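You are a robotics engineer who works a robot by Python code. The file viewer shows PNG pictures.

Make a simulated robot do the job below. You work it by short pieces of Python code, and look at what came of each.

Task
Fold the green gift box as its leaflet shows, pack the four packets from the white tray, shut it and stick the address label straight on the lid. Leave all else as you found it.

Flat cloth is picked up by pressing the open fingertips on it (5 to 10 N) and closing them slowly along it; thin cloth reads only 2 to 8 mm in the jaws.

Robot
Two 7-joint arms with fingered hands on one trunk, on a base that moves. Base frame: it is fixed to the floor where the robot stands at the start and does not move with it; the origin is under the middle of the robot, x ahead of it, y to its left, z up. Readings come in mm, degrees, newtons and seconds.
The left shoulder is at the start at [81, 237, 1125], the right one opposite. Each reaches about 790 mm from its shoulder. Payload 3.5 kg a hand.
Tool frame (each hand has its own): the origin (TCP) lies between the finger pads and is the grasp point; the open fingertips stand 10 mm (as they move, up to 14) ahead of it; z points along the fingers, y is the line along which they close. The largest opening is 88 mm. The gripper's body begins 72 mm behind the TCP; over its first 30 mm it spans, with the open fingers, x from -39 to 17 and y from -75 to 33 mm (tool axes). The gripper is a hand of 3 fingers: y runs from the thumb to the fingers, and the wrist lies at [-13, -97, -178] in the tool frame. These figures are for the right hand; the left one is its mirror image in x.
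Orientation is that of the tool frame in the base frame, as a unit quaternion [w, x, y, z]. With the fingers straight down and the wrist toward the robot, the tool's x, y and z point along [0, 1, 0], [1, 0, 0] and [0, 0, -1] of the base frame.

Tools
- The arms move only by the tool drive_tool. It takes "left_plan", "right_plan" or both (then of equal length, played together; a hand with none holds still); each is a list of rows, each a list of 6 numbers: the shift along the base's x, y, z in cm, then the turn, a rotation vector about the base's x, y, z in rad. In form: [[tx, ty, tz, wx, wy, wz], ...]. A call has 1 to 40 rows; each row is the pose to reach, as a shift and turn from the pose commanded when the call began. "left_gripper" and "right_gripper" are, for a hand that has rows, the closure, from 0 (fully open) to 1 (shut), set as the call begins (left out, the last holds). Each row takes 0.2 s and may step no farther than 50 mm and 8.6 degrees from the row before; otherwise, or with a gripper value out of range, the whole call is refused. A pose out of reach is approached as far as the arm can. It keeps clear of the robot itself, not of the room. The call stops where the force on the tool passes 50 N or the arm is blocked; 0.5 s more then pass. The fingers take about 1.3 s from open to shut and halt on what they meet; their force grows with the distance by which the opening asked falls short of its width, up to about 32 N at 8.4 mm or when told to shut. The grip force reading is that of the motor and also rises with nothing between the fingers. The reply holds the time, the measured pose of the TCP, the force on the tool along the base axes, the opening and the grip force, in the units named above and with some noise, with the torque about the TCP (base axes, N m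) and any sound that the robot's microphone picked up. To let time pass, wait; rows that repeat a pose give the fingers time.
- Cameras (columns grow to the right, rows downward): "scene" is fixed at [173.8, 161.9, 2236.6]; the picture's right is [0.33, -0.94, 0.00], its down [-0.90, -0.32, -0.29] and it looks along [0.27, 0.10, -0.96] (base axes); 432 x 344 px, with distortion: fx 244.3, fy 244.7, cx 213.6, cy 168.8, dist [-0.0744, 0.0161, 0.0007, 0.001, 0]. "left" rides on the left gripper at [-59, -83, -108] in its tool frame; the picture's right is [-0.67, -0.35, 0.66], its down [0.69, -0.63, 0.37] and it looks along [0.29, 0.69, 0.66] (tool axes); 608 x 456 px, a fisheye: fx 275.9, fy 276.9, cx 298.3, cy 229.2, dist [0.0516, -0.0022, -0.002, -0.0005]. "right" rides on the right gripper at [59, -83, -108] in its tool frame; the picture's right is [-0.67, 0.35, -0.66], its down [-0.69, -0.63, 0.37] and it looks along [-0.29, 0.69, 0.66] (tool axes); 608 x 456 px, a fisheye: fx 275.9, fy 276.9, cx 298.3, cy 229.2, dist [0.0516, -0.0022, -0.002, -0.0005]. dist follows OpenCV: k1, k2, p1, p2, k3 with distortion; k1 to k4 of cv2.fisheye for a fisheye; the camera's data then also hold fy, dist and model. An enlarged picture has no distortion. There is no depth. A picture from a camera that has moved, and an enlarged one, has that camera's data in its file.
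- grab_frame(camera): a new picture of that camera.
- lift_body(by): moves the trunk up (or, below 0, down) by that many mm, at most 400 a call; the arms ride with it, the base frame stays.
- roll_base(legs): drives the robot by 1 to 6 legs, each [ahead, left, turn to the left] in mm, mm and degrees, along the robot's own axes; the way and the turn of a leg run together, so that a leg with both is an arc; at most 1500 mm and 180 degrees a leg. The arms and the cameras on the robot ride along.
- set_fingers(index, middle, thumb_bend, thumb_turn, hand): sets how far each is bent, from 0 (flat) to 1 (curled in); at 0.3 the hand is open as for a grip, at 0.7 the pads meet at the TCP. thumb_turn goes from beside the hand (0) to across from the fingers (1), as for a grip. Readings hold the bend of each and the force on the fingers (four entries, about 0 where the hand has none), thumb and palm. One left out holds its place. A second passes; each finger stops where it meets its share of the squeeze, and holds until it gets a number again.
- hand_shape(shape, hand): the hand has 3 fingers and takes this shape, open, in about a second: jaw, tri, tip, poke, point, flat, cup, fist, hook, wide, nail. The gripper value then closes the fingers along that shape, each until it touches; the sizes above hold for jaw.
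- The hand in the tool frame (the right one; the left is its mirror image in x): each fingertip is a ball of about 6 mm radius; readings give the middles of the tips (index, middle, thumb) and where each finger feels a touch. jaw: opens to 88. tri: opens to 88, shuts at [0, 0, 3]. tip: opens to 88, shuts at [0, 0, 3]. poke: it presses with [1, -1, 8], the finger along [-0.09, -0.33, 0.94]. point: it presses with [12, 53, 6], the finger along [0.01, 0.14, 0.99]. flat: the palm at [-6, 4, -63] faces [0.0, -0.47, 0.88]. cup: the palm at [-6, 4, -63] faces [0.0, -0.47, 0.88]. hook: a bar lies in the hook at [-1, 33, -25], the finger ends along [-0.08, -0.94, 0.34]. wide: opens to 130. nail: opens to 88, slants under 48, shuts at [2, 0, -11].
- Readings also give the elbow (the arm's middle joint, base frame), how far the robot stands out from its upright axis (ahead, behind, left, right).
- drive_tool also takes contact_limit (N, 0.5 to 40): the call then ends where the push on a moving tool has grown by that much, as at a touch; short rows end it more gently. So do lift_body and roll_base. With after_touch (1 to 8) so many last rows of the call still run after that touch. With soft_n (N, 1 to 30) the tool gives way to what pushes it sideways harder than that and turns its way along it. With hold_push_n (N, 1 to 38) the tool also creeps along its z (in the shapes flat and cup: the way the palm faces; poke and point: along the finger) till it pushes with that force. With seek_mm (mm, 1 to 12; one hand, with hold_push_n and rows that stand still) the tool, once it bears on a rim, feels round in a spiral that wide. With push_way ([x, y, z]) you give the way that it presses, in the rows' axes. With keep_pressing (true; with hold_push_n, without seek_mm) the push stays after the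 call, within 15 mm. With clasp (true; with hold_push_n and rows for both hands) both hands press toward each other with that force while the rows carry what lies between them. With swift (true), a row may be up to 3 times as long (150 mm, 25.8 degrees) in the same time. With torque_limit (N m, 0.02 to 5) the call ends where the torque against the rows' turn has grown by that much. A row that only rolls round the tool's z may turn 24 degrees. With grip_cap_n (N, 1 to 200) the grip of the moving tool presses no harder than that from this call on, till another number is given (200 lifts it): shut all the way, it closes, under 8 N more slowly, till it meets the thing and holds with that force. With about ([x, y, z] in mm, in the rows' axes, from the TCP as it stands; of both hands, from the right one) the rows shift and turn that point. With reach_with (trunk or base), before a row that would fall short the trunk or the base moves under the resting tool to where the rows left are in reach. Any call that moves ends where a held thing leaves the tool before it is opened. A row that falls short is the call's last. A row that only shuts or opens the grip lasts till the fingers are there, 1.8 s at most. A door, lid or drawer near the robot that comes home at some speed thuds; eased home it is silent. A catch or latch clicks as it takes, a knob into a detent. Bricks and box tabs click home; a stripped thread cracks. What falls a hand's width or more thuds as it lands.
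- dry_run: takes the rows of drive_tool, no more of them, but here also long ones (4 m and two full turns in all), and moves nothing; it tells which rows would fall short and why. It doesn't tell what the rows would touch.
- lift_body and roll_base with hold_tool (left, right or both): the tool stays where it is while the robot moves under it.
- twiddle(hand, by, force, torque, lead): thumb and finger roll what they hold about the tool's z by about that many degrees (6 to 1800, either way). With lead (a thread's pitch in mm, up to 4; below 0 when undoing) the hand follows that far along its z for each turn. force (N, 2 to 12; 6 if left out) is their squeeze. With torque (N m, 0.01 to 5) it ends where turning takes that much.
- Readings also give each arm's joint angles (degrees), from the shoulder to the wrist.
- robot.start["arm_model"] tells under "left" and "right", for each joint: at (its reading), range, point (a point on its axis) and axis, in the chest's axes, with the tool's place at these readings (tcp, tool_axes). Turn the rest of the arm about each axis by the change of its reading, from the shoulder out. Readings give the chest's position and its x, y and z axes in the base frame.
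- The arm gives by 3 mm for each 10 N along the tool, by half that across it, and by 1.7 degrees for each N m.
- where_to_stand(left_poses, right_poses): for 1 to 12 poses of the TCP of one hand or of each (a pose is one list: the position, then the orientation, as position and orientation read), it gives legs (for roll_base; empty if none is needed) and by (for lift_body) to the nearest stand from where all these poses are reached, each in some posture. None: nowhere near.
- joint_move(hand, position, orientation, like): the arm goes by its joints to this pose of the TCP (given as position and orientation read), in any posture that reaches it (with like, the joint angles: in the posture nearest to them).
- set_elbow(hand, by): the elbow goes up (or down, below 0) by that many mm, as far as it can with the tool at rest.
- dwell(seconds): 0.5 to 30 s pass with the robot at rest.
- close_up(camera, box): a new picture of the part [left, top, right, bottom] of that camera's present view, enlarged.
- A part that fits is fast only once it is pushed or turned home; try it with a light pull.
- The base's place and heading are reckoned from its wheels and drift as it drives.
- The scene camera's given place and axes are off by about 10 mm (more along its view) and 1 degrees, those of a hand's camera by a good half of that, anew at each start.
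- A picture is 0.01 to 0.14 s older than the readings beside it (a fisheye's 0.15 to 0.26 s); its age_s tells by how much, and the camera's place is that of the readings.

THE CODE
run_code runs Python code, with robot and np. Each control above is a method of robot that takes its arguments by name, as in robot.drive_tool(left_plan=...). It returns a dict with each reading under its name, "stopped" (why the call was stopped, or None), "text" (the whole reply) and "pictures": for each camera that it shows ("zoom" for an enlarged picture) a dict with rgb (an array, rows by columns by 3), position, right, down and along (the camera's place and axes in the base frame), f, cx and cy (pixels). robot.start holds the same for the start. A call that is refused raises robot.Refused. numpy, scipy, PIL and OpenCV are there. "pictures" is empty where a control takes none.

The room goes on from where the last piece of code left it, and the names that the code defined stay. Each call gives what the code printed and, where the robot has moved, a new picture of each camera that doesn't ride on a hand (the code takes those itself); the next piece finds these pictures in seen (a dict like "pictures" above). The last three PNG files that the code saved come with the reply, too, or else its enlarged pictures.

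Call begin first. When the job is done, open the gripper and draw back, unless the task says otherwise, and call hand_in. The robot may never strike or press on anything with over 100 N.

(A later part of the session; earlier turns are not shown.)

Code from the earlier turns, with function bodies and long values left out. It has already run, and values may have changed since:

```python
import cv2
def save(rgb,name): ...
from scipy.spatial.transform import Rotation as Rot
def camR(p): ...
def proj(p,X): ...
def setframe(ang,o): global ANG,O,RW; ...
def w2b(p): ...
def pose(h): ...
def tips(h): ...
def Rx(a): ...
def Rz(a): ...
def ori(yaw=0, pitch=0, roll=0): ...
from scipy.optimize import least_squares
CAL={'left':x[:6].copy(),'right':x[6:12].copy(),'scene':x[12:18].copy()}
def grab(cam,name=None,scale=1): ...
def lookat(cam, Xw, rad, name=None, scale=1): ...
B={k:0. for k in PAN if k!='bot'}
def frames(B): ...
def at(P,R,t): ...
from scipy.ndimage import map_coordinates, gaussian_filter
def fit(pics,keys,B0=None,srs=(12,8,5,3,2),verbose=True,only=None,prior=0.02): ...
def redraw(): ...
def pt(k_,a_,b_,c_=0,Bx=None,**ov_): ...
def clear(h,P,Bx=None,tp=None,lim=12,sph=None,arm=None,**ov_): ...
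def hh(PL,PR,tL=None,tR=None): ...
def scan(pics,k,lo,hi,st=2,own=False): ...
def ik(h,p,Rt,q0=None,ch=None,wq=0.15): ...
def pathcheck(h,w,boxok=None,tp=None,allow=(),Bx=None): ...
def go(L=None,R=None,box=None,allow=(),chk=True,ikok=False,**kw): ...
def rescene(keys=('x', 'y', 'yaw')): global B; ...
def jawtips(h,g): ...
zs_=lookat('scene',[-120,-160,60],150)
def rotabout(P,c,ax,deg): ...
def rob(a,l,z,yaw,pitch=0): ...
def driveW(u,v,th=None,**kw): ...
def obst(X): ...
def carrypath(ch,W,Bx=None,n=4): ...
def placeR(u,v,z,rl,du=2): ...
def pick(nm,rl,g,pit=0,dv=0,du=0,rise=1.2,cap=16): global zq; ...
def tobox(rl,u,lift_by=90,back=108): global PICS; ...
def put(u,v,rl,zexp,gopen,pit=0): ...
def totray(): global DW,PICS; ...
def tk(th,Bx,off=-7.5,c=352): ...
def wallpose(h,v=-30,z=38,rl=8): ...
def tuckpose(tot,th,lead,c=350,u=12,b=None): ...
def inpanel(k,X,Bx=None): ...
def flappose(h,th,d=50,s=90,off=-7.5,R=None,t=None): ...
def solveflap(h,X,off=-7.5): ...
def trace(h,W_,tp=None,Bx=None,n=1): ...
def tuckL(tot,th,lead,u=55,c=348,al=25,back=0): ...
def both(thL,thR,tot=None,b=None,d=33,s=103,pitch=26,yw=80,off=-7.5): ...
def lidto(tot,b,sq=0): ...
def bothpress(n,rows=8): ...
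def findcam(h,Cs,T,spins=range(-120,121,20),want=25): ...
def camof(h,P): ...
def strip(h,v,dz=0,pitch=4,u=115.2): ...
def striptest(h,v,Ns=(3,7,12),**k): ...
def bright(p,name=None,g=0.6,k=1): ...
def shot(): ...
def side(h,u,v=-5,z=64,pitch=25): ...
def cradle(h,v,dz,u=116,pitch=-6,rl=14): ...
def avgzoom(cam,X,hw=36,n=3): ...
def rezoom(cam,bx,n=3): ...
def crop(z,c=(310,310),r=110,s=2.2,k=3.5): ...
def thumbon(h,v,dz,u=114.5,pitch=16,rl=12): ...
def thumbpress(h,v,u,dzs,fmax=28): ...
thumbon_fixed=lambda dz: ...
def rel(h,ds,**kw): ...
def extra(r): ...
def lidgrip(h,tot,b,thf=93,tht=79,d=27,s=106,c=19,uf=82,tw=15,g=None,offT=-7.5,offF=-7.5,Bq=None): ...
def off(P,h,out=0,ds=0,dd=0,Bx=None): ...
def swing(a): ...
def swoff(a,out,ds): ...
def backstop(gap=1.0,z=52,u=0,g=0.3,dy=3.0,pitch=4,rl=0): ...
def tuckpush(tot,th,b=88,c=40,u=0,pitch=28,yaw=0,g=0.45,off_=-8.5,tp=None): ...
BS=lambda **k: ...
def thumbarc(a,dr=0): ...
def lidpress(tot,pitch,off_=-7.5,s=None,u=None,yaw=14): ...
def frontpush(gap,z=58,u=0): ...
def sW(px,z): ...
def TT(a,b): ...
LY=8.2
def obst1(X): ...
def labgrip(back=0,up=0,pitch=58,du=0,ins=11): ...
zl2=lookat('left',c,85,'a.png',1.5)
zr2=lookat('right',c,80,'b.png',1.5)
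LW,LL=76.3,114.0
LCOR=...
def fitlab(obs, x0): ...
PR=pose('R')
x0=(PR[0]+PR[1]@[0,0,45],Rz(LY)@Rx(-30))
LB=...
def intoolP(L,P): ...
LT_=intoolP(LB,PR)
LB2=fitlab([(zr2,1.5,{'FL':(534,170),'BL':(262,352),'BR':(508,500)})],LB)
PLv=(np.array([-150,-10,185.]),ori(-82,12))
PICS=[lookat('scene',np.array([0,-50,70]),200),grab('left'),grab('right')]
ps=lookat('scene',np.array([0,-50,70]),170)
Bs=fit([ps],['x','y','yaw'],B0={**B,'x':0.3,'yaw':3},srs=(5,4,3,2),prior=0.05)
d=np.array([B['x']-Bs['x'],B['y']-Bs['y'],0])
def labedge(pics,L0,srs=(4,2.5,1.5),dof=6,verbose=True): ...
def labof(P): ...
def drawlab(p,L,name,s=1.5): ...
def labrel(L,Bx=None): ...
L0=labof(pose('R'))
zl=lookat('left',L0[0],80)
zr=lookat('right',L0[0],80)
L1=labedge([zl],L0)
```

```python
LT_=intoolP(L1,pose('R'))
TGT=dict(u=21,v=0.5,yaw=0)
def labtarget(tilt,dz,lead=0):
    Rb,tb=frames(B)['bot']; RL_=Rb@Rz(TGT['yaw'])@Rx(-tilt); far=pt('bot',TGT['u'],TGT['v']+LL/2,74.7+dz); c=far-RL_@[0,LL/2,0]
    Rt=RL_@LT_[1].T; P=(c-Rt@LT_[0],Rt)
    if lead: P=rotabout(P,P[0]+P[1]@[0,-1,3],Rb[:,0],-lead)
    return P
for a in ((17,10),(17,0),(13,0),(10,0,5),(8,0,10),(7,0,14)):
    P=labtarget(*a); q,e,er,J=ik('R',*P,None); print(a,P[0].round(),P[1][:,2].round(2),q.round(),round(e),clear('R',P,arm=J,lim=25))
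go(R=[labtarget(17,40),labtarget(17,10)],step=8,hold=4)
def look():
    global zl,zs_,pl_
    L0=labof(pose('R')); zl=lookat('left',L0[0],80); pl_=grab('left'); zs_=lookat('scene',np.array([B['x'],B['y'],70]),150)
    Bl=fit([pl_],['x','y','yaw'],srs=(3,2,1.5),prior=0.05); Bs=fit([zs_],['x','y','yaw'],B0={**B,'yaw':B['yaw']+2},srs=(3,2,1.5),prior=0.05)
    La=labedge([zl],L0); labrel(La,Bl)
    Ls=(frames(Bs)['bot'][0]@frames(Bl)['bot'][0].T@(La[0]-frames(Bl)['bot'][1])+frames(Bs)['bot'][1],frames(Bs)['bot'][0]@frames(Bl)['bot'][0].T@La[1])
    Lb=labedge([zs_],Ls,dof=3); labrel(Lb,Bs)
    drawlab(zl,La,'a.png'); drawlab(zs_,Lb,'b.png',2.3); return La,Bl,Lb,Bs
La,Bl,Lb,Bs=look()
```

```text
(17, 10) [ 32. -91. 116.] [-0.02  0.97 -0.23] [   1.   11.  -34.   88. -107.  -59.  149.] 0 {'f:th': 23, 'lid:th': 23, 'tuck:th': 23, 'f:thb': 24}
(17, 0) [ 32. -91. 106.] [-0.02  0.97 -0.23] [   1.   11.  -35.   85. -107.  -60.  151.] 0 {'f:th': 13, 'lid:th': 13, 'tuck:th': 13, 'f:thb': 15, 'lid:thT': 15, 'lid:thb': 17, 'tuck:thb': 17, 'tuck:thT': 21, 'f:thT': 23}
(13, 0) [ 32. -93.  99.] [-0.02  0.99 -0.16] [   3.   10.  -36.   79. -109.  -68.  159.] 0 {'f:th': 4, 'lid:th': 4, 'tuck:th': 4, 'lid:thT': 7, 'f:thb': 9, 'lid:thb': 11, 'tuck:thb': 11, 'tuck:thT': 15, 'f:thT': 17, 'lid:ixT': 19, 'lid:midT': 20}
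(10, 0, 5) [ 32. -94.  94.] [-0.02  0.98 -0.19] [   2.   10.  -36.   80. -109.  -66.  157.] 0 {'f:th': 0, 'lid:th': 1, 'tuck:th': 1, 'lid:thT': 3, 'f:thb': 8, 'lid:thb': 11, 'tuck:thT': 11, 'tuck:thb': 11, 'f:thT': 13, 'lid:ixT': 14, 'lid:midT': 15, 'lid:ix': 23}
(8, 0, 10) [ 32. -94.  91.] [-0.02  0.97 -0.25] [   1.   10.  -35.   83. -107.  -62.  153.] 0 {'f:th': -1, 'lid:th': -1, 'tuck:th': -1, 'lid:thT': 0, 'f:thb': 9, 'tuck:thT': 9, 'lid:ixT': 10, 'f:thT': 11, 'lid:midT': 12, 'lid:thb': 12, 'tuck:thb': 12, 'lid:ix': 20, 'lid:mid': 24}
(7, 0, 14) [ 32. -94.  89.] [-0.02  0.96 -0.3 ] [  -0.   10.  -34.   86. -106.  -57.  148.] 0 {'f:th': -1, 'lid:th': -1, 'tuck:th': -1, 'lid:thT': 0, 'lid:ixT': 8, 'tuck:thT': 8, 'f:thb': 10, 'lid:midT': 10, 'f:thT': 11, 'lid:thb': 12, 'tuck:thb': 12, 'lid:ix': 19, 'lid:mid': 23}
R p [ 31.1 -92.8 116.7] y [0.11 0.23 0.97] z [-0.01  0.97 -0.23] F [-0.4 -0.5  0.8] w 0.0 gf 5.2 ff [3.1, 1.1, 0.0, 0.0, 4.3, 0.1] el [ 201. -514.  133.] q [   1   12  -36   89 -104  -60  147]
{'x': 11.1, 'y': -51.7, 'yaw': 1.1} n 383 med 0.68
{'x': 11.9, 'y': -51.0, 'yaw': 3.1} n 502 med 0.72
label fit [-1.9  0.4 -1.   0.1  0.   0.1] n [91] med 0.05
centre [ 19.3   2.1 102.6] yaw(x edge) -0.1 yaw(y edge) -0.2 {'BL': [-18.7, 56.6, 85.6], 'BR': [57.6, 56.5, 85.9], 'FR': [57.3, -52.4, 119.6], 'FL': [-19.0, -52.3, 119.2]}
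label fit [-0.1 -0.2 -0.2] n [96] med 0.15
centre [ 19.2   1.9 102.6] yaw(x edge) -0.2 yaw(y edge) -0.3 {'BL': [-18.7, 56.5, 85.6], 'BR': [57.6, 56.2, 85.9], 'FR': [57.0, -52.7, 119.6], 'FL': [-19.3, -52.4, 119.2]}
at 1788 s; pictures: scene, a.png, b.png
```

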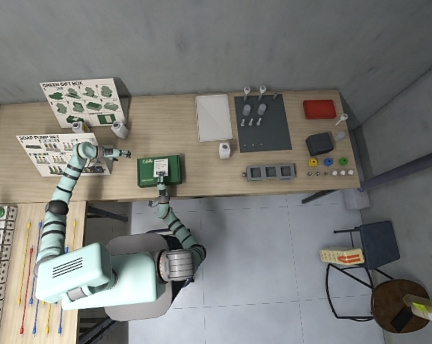

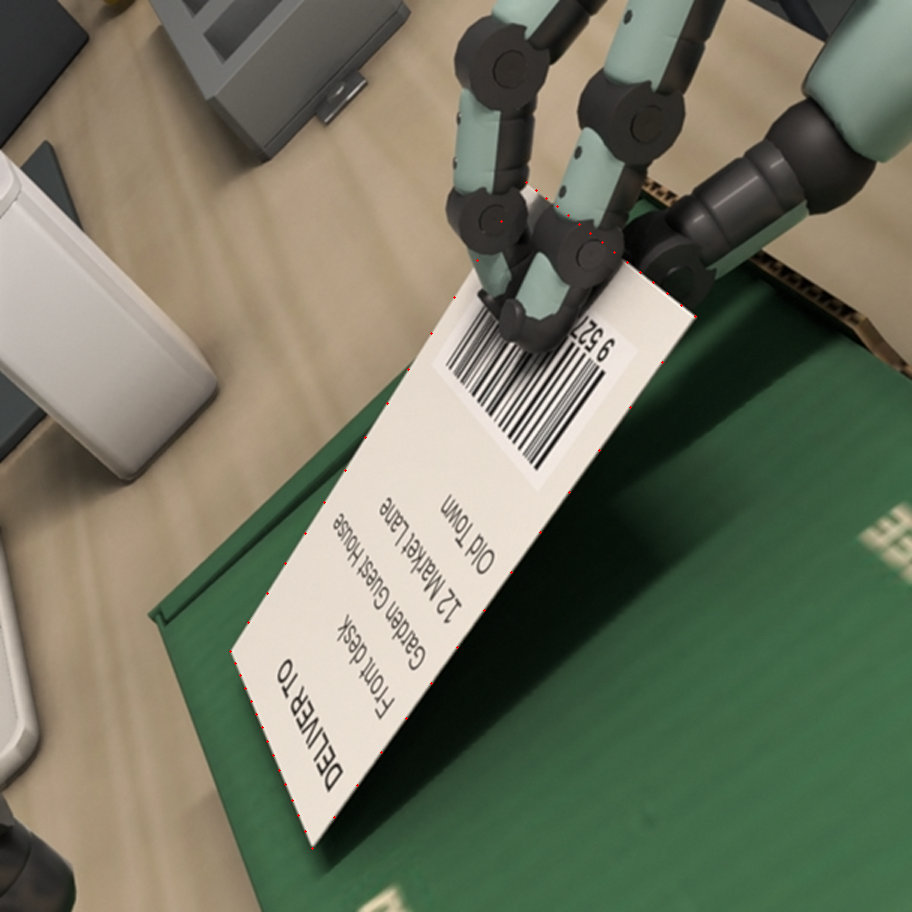

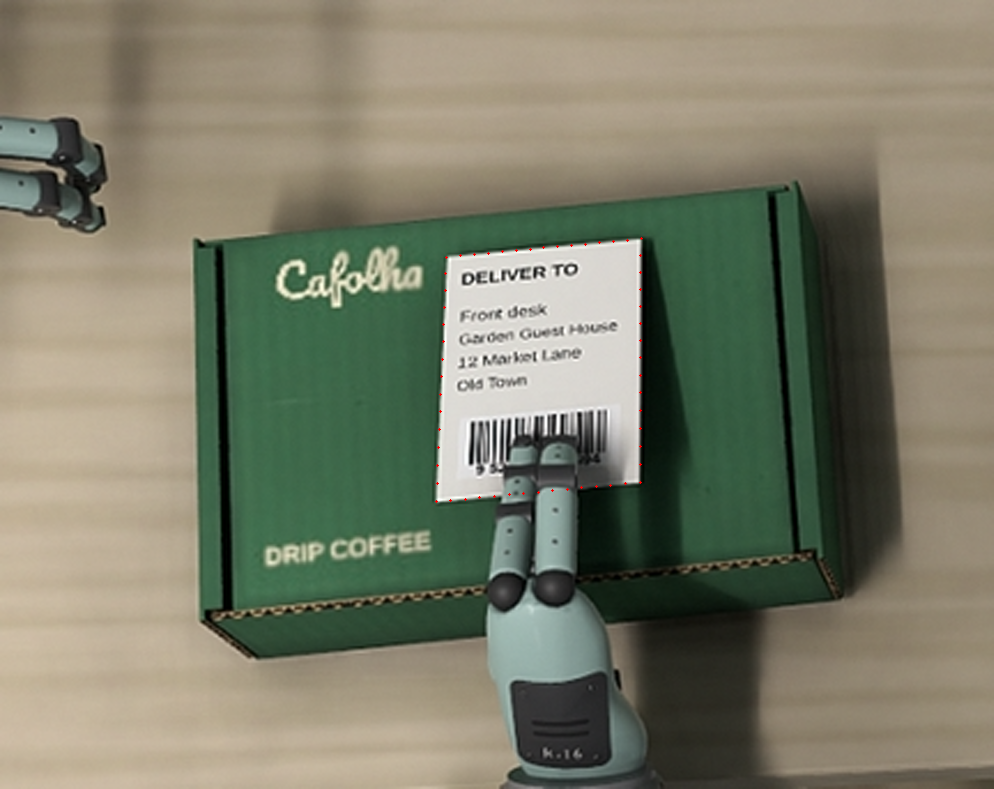

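```python
import inspect, linecache
La,Bl,Lb,Bs=look()
print(Bl['x'],Bl['y'],Bl['yaw'],Bs['x'],Bs['y'],Bs['yaw'])
pr=grab('right'); save(cv2.resize(pr['rgb'],None,fx=1.5,fy=1.5),'c.png')
print(pose('R'),pose('L'))
```

```text
{'x': 11.1, 'y': -51.7, 'yaw': 1.1} n 387 med 0.68
{'x': 11.9, 'y': -51.0, 'yaw': 3.2} n 505 med 0.74
label fit [-1.9  0.4 -1.   0.1  0.   0.1] n [91] med 0.04
centre [ 19.3   2.1 102.6] yaw(x edge) -0.1 yaw(y edge) -0.1 {'BL': [-18.7, 56.6, 85.6], 'BR': [57.6, 56.5, 85.9], 'FR': [57.3, -52.4, 119.6], 'FL': [-19.0, -52.3, 119.3]}
label fit [-0.1 -0.2 -0.2] n [96] med 0.15
centre [ 19.2   1.9 102.6] yaw(x edge) -0.3 yaw(y edge) -0.4 {'BL': [-18.6, 56.6, 85.6], 'BR': [57.7, 56.2, 85.9], 'FR': [57.0, -52.7, 119.6], 'FL': [-19.3, -52.3, 119.3]}
11.063495165200017 -51.714329055065754 1.06282515210488 11.920854371657747 -50.98687922715661 3.1560352815202037
(array([ 31.11, -92.82, 116.7 ]), array([[-0.99,  0.11, -0.01],
       [ 0.01,  0.23,  0.97],
       [ 0.11,  0.97, -0.23]])) (array([-152.84,   -9.88,  185.1 ]), array([[-0.14,  0.97,  0.21],
       [ 0.99,  0.14,  0.03],
       [ 0.  ,  0.21, -0.98]]))
at 1788 s; pictures: a.png, b.png, c.png
```

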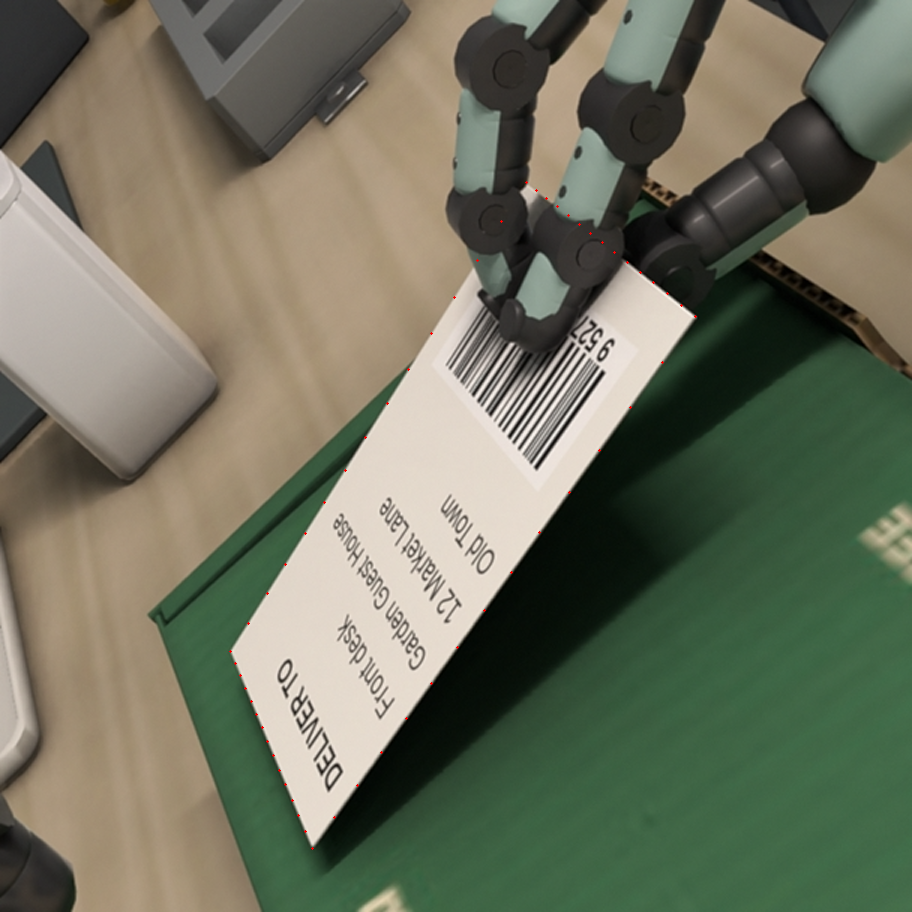

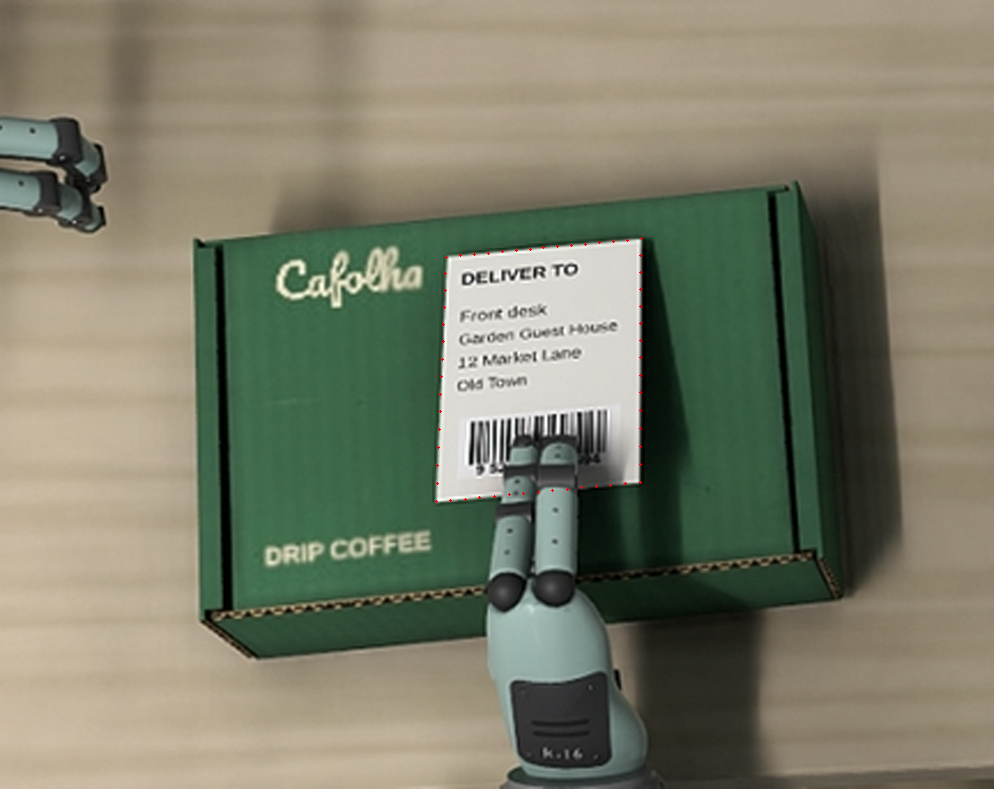

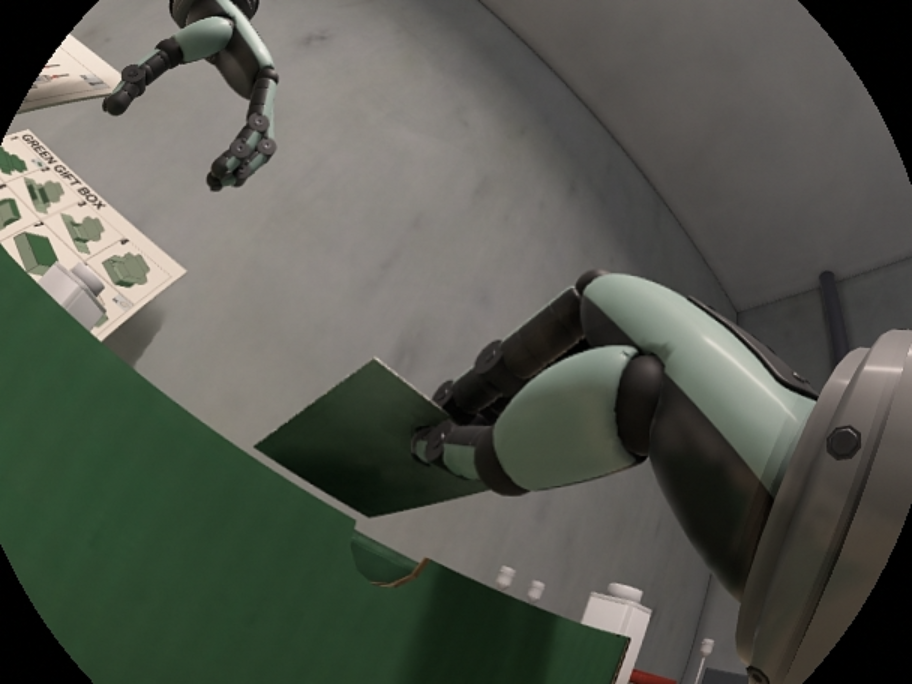

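```python
TGT['u']=22.3; TGT['yaw']=0.2
go(R=labtarget(14,3),step=4,dstep=1.5,hold=3)
La,Bl,Lb,Bs=look()
pr=lookat('right',La[0],75,'c.png',1.5)
```

```text
R p [ 33.4 -94.4 105.7] y [0.11 0.18 0.98] z [-0.02  0.98 -0.18] F [-0.  -1.1  0.9] w 0.0 gf 5.1 ff [3.0, 1.1, 0.1, 0.0, 4.2, 0.0] el [ 201. -503.  133.] q [   3   13  -38   84 -105  -67  154]
{'x': 11.4, 'y': -51.6, 'yaw': 1.2} n 412 med 0.66
{'x': 11.9, 'y': -50.9, 'yaw': 3.1} n 502 med 0.73
label fit [-2.   1.3 -1.   0.2 -0.   0. ] n [93] med 0.03
centre [21.   1.9 94. ] yaw(x edge) -0.1 yaw(y edge) -0.2 {'BL': [-17.0, 57.3, 80.1], 'BR': [59.3, 57.1, 80.3], 'FR': [58.9, -53.5, 107.9], 'FL': [-17.4, -53.4, 107.7]}
label fit [-0.4 -0.1 -0.3] n [95] med 0.19
centre [20.6  1.8 94. ] yaw(x edge) -0.5 yaw(y edge) -0.5 {'BL': [-17.1, 57.4, 80.1], 'BR': [59.2, 56.8, 80.3], 'FR': [58.2, -53.8, 107.9], 'FL': [-18.1, -53.2, 107.7]}
at 1789 s; pictures: scene, a.png, b.png, c.png
```

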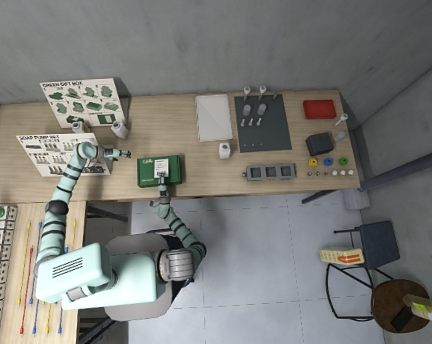

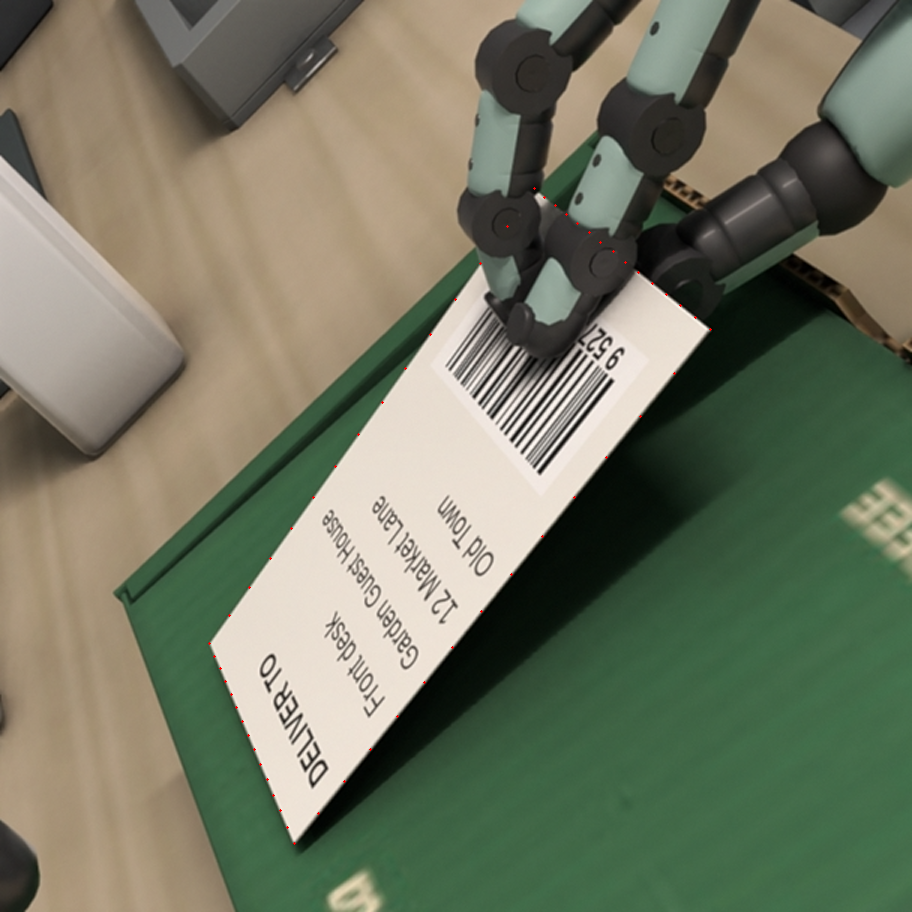

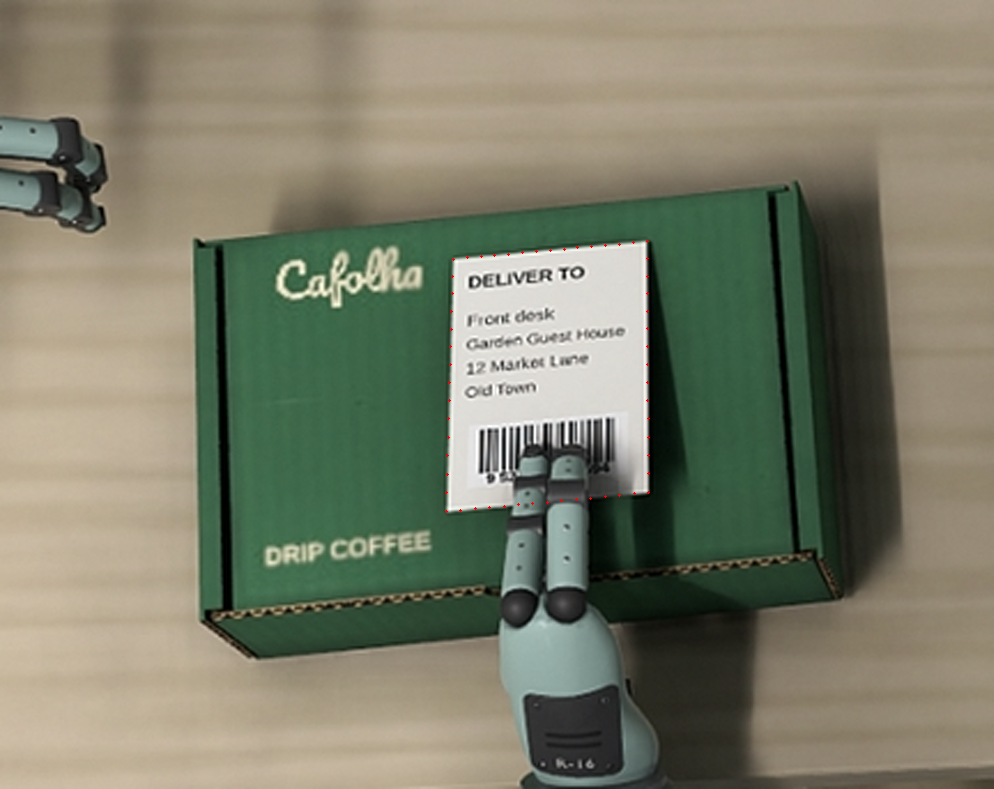

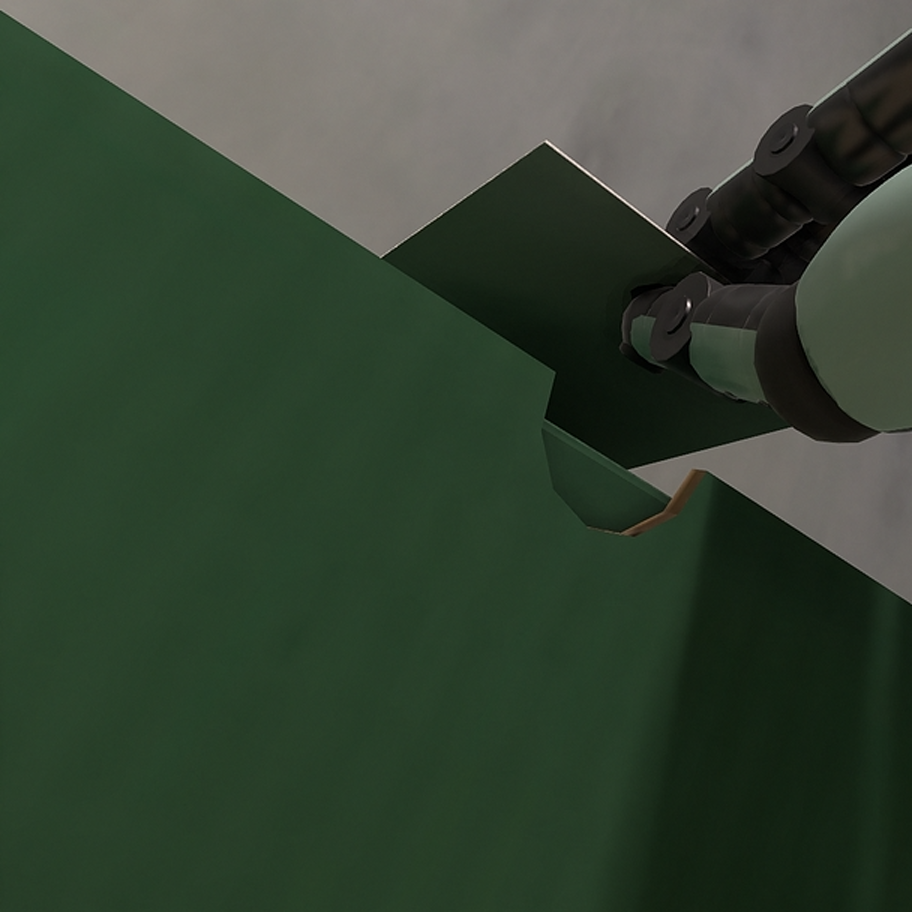

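```python
TGT['yaw']=0.5; TGT['v']=0.0
go(R=labtarget(13,-0.5),step=1.5,dstep=1,hold=4)
La,Bl,Lb,Bs=look()
pr=lookat('right',La[0],75,'c.png',1.5)
```

```text
R p [ 34.2 -94.2 100.4] y [0.12 0.17 0.98] z [-0.02  0.99 -0.17] F [-0.4  0.5 -0.3] w 0.0 gf 4.4 ff [2.9, 1.2, 0.1, 0.1, 4.2, 0.0] el [ 201. -503.  137.] q [   3   13  -38   81 -106  -69  158]
{'x': 11.5, 'y': -51.4, 'yaw': 1.3} n 427 med 0.67
{'x': 11.9, 'y': -51.0, 'yaw': 3.1} n 504 med 0.73
label fit [-2.2  0.8 -0.9  0.2 -0.6  0.2] n [93] med 0.01
centre [21.2  1.5 89.4] yaw(x edge) 0.3 yaw(y edge) 0.2 {'BL': [-17.1, 56.8, 76.2], 'BR': [59.1, 57.2, 76.7], 'FR': [59.6, -53.8, 102.6], 'FL': [-16.7, -54.3, 102.1]}
label fit [-0.2  0.2  0.1] n [97] med 0.2
centre [21.1  1.7 89.4] yaw(x edge) 0.4 yaw(y edge) 0.3 {'BL': [-17.4, 56.9, 76.2], 'BR': [58.9, 57.5, 76.7], 'FR': [59.6, -53.5, 102.6], 'FL': [-16.7, -54.1, 102.1]}
at 1791 s; pictures: scene, a.png, b.png, c.png
```

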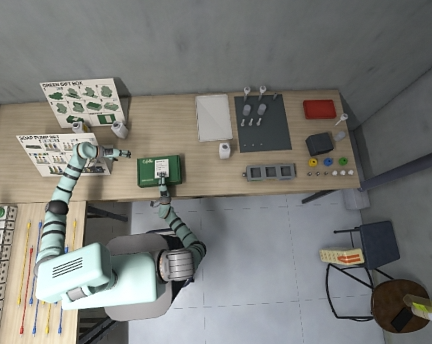

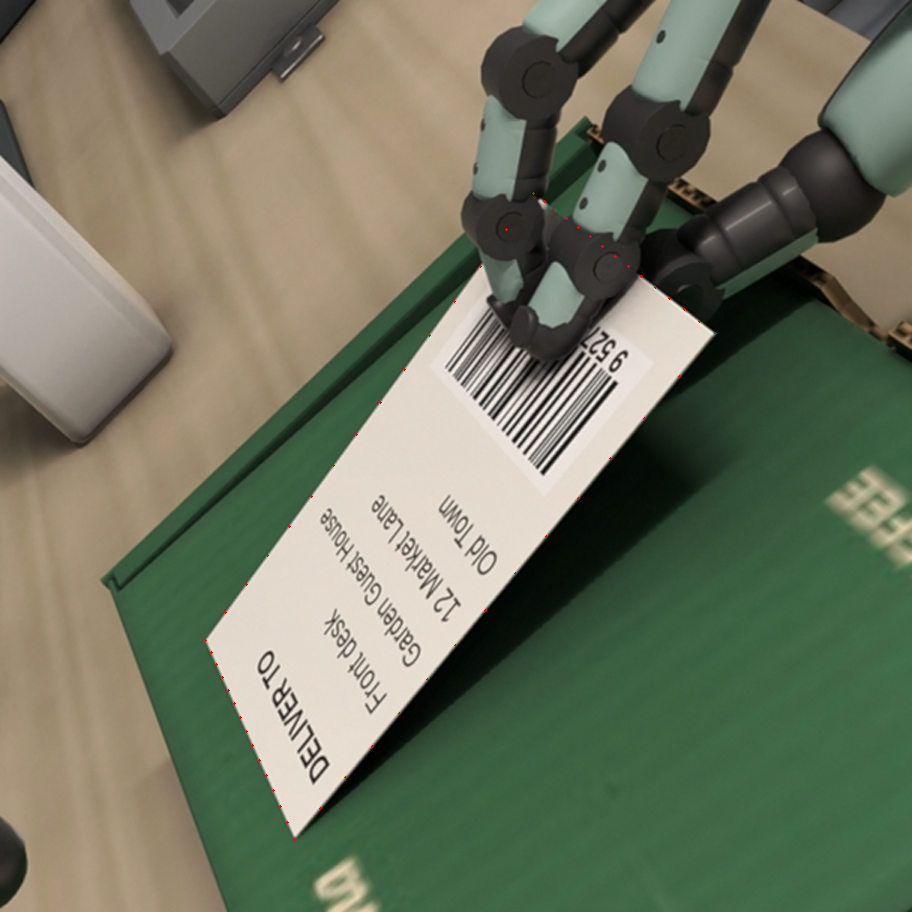

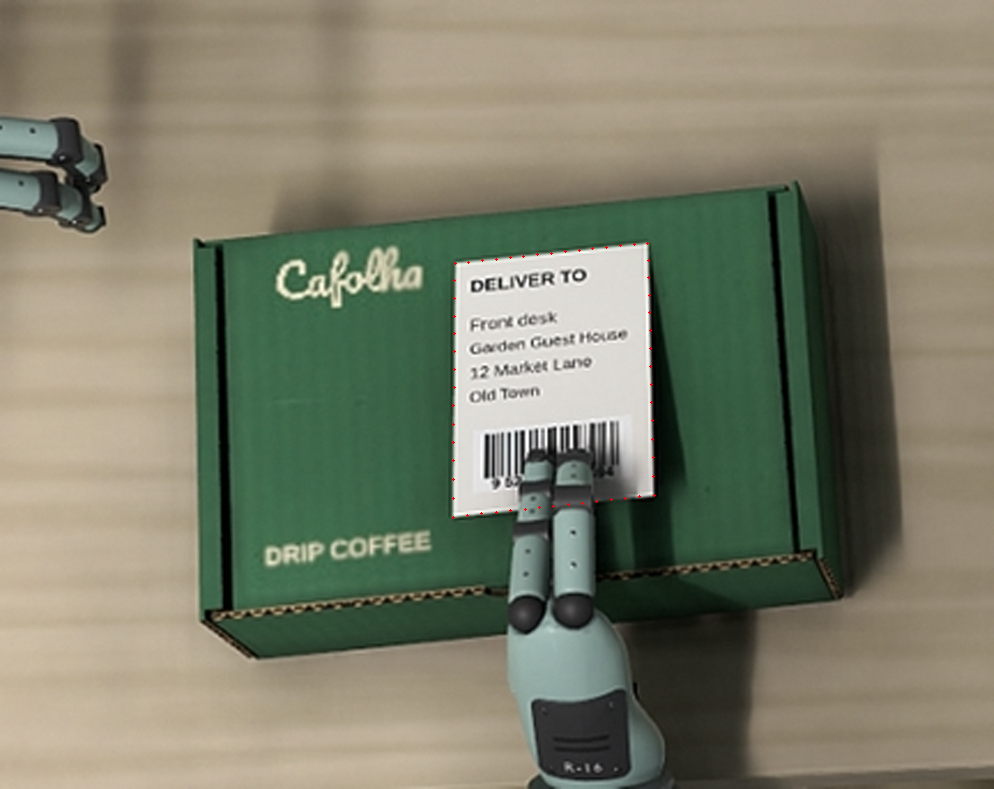

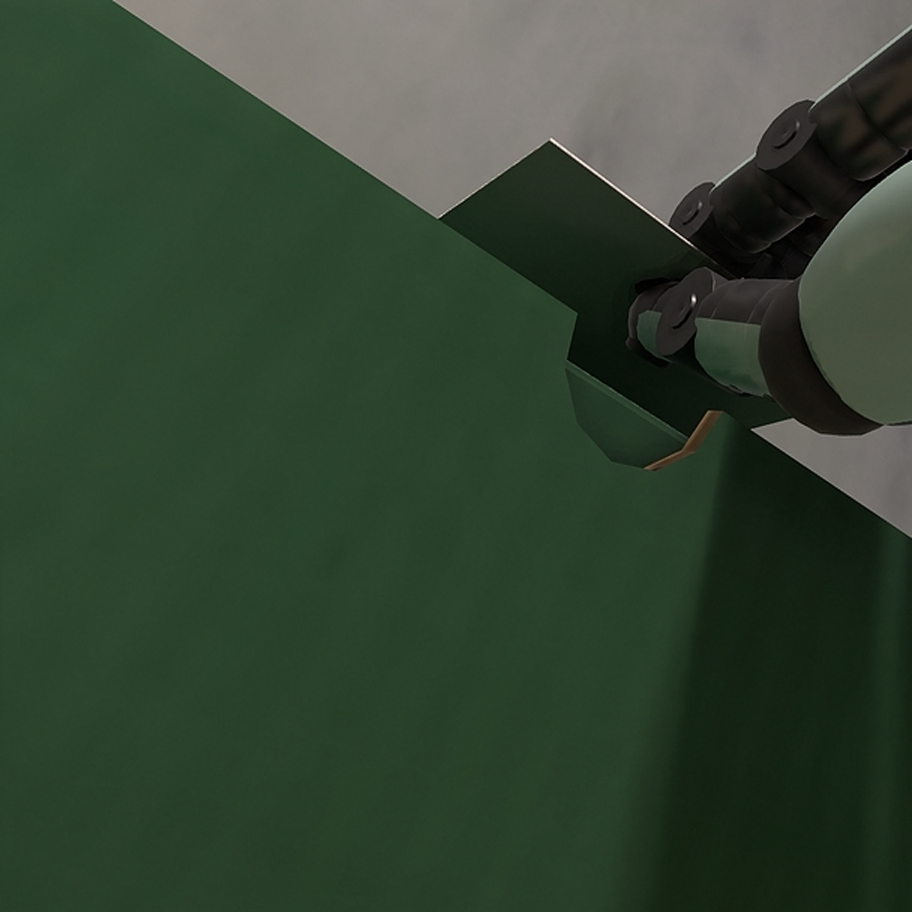

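```python
TGT['yaw']=0.2; TGT['u']=22.2
go(R=labtarget(10.5,-0.5,3),step=1.5,dstep=0.8,hold=4)
La,Bl,Lb,Bs=look()
pr=lookat('right',La[0],75,'c.png',1.5)
print(tips('R'))
```

```text
Traceback (most recent call last):
  File "code275", line 2, in <module>
    go(R=labtarget(10.5,-0.5,3),step=1.5,dstep=0.8,hold=4)
    ~~^^^^^^^^^^^^^^^^^^^^^^^^^^^^^^^^^^^^^^^^^^^^^^^^^^^^
  File "code60", line 8, in go
    if bad: raise Unsafe(f'{h} {bad}')
            ^^^^^^^^^^^^^^^^^^^^^^^^^^
Unsafe: R {'f:th': -1, 'lid:th': 0, 'tuck:th': 0}
at 1791 s; pictures: none, as the robot has not moved
```

```python
for t,l in [(12,0),(11.5,2),(11,3),(11,5),(10,6),(9,9)]:
    print(t,l,pathcheck('R',labtarget(t,-0.5,l),None)[:2])
```

```text
12 0 ({'f:th': 1, 'lid:th': 1, 'tuck:th': 1}, np.float64(0.000526470292792005))
11.5 2 ({'f:th': 1}, np.float64(0.00019431326401476016))
11 3 ({'f:th': 0, 'lid:th': 1, 'tuck:th': 1}, np.float64(0.00011279043070414236))
11 5 ({}, np.float64(0.0003780491310386093))
10 6 ({'f:th': 0, 'lid:th': 1, 'tuck:th': 1}, np.float64(0.00031539579809463687))
9 9 ({'f:th': 0, 'lid:th': 0, 'tuck:th': 0, 'lid:thT': 1}, np.float64(0.0007169592910450843))
at 1791 s; pictures: none, as the robot has not moved
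```

```python
go(R=labtarget(11,-0.5,5),step=1.5,dstep=0.8,hold=4,box=True)
La,Bl,Lb,Bs=look()
gL_=0.6; T=jawtips('L',gL_); print(T)
RL=ori(-90+B['yaw'],-3)
PL=at(pt('bot',21,49,74.7+2+8+12),RL,[0,0,2.2])
print(PL[0], (T@RL.T+PL[0]).round(1))
print(pathcheck('L',[(PL[0]+[0,0,60],RL),PL],None))
print(hh(PL,pose('R')))
```

```text
R p [ 34.  -95.3  94.4] y [0.11 0.22 0.97] z [-0.02  0.98 -0.21] F [-0.1 -0.4  0.4] w 0.0 gf 4.3 ff [3.3, 1.0, 0.0, 0.0, 4.3, 0.0] el [ 203. -508.  136.] q [   2   13  -38   83 -104  -66  154]
{'x': 11.5, 'y': -51.4, 'yaw': 1.3} n 432 med 0.66
{'x': 11.9, 'y': -51.0, 'yaw': 3.1} n 505 med 0.74
label fit [ 23.8  -0.9 -12.3   5.9  -4.    1. ] n [79] med 0.05
centre [47.1 -2.3 69.8] yaw(x edge) 0.7 yaw(y edge) -0.1 {'BL': [9.2, 53.3, 56.9], 'BR': [85.3, 54.2, 62.4], 'FR': [85.1, -57.9, 82.8], 'FL': [9.0, -58.8, 77.3]}
label fit [ 1.9 -1.7  1.3] n [11] med 0.13
centre [48.9 -4.2 69.8] yaw(x edge) 2.0 yaw(y edge) 1.3 {'BL': [9.7, 50.6, 56.9], 'BR': [85.7, 53.2, 62.4], 'FR': [88.2, -58.9, 82.8], 'FL': [12.1, -61.6, 77.3]}
[[ -5.    23.68   2.7 ]
 [  9.    23.68   3.  ]
 [  0.   -24.18   1.7 ]]
[ 31.91  -1.82 100.4 ] [[ 55.5  -6.4  96.5]
 [ 55.2   7.6  96.2]
 [  7.7  -2.3 100. ]]
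({}, np.float64(19.075564948723347), {'lid:ixT': 12, 'lid:midT': 14})
(78, np.str_('ixT'), np.str_('midT'))
at 1793 s; pictures: scene, a.png, b.png
```

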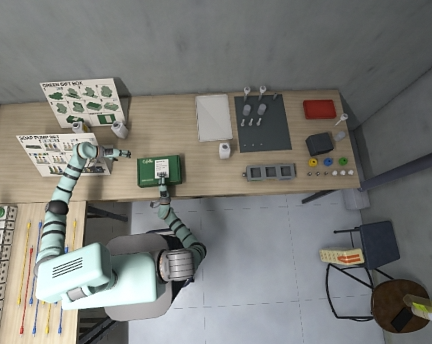

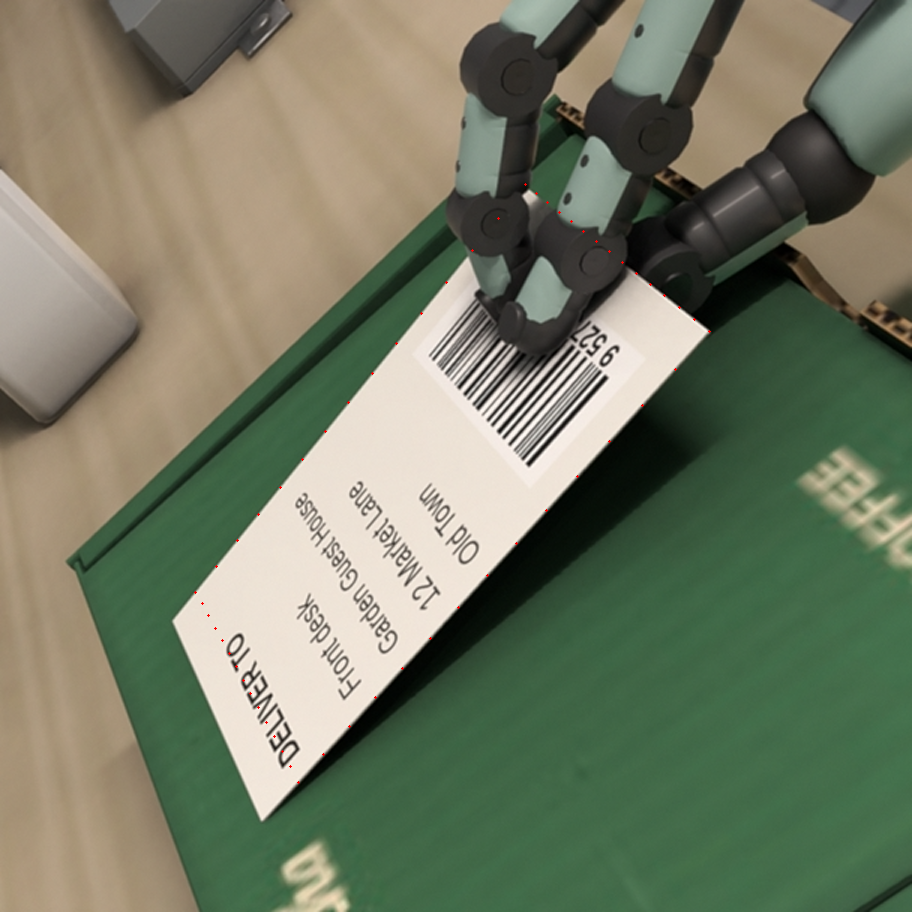

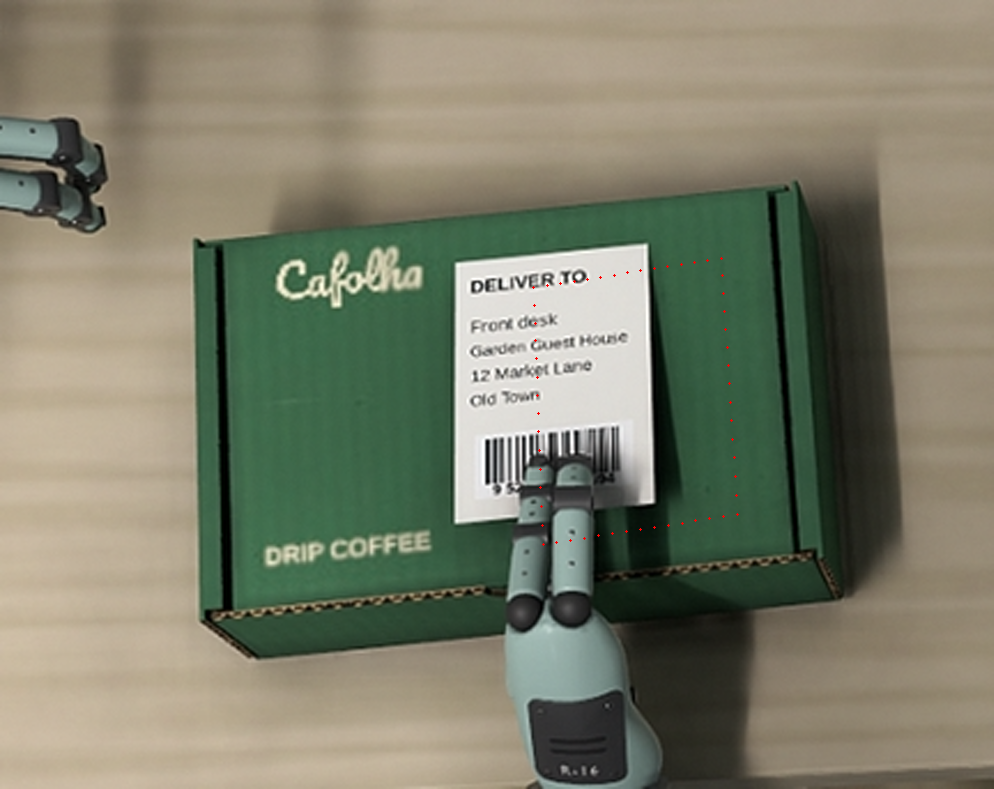

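```python
def labguess(tilt,u=21,vf=57):
    Rb,tb=frames(B)['bot']; RL_=Rb@Rx(-tilt); far=pt('bot',u,vf,74.7); return (far-RL_@[0,LL/2,0],RL_)
def look2(tilt,left=True,u=21,vf=57):
    global zl,zs_,pl_
    L0=labguess(tilt,u,vf); out=[]
    if left:
        zl=lookat('left',L0[0],80); pl_=grab('left')
        Bl=fit([pl_],['x','y','yaw'],srs=(3,2,1.5),prior=0.05); La=labedge([zl],L0,dof=6 if tilt else 3); labrel(La,Bl); drawlab(zl,La,'a.png')
    zs_=lookat('scene',np.array([B['x'],B['y'],70]),150); Bs=fit([zs_],['x','y','yaw'],B0={**B,'yaw':B['yaw']+2},srs=(3,2,1.5),prior=0.05)
    A=frames(Bs)['bot'][0]@frames(B)['bot'][0].T
    Lb=labedge([zs_],(A@(L0[0]-frames(B)['bot'][1])+frames(Bs)['bot'][1],A@L0[1]),dof=3); labrel(Lb,Bs); drawlab(zs_,Lb,'b.png',2.3)
look2(11)
for yaw in (-90,-80,-70,-60):
  for p,r in ((-3,0),(5,0),(15,0),(-3,10),(-3,-10)):
    RL=ori(yaw+B['yaw'],p,r); PL=at(pt('bot',21,49,74.7+10),RL,[0,0,2.2])
    q,e,er,J=ik('L',*PL); print(yaw,p,r,round(e,1),np.round(q))
```

```text
{'x': 11.5, 'y': -51.4, 'yaw': 1.3} n 433 med 0.67
label fit [ 0.  -0.3 -0.5  0.8 -0.5  0.4] n [93] med 0.01
centre [21.3  0.8 86.6] yaw(x edge) 0.2 yaw(y edge) 0.1 {'BL': [-17.0, 56.8, 76.1], 'BR': [59.3, 57.0, 76.9], 'FR': [59.5, -55.2, 97.1], 'FL': [-16.8, -55.4, 96.3]}
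{'x': 11.9, 'y': -51.0, 'yaw': 3.2} n 511 med 0.76
label fit [-0.3  0.2  0.2] n [96] med 0.16
centre [20.7  1.3 87.1] yaw(x edge) 0.2 yaw(y edge) 0.2 {'BL': [-17.6, 57.1, 76.2], 'BR': [58.7, 57.4, 76.2], 'FR': [59.1, -54.6, 98.0], 'FL': [-17.2, -54.8, 98.0]}
-90 -3 0 21.1 [ 80.  -8. -77.  12. -79.  61.  93.]
-90 5 0 17.8 [ 78.  -6. -73.  12. -73.  60.  86.]
-90 15 0 15.9 [ 75.  -5. -69.  12. -65.  60.  75.]
-90 -3 10 6.5 [ 78. -10. -62.  12. -98.  57.  92.]
-90 -3 -10 35.4 [ 81.  -7. -81.  12. -72.  66.  94.]
-80 -3 0 14.0 [ 79.  -9. -72.  12. -86.  57. 105.]
-80 5 0 8.5 [ 77.  -7. -62.  12. -86.  56.  97.]
-80 15 0 4.2 [ 72.  -7. -45.  12. -91.  56.  86.]
-80 -3 10 0.6 [  77.  -12.  -45.   12. -121.   55.  106.]
-80 -3 -10 27.4 [ 80.  -7. -79.  12. -75.  62. 104.]
-70 -3 0 7.4 [ 79. -10. -65.  12. -98.  55. 118.]
-70 5 0 0.1 [  72.   -9.  -38.   16. -119.   55.  112.]
-70 15 0 0.0 [  61.   -4.  -34.   34. -120.   52.  112.]
-70 -3 10 0.0 [  70.   -8.  -47.   29. -137.   56.  130.]
-70 -3 -10 19.3 [ 79.  -7. -75.  12. -79.  58. 115.]
-60 -3 0 1.5 [  77.  -12.  -49.   12. -120.   54.  132.]
-60 5 0 0.0 [  64.   -5.  -40.   35. -137.   54.  138.]
-60 15 0 0.0 [  56.   -2.  -37.   46. -135.   47.  137.]
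-60 -3 10 0.0 [  68.   -7.  -47.   34. -149.   57.  148.]
-60 -3 -10 11.4 [ 78.  -8. -69.  12. -89.  55. 128.]
at 1793 s; pictures: a.png, b.png
```

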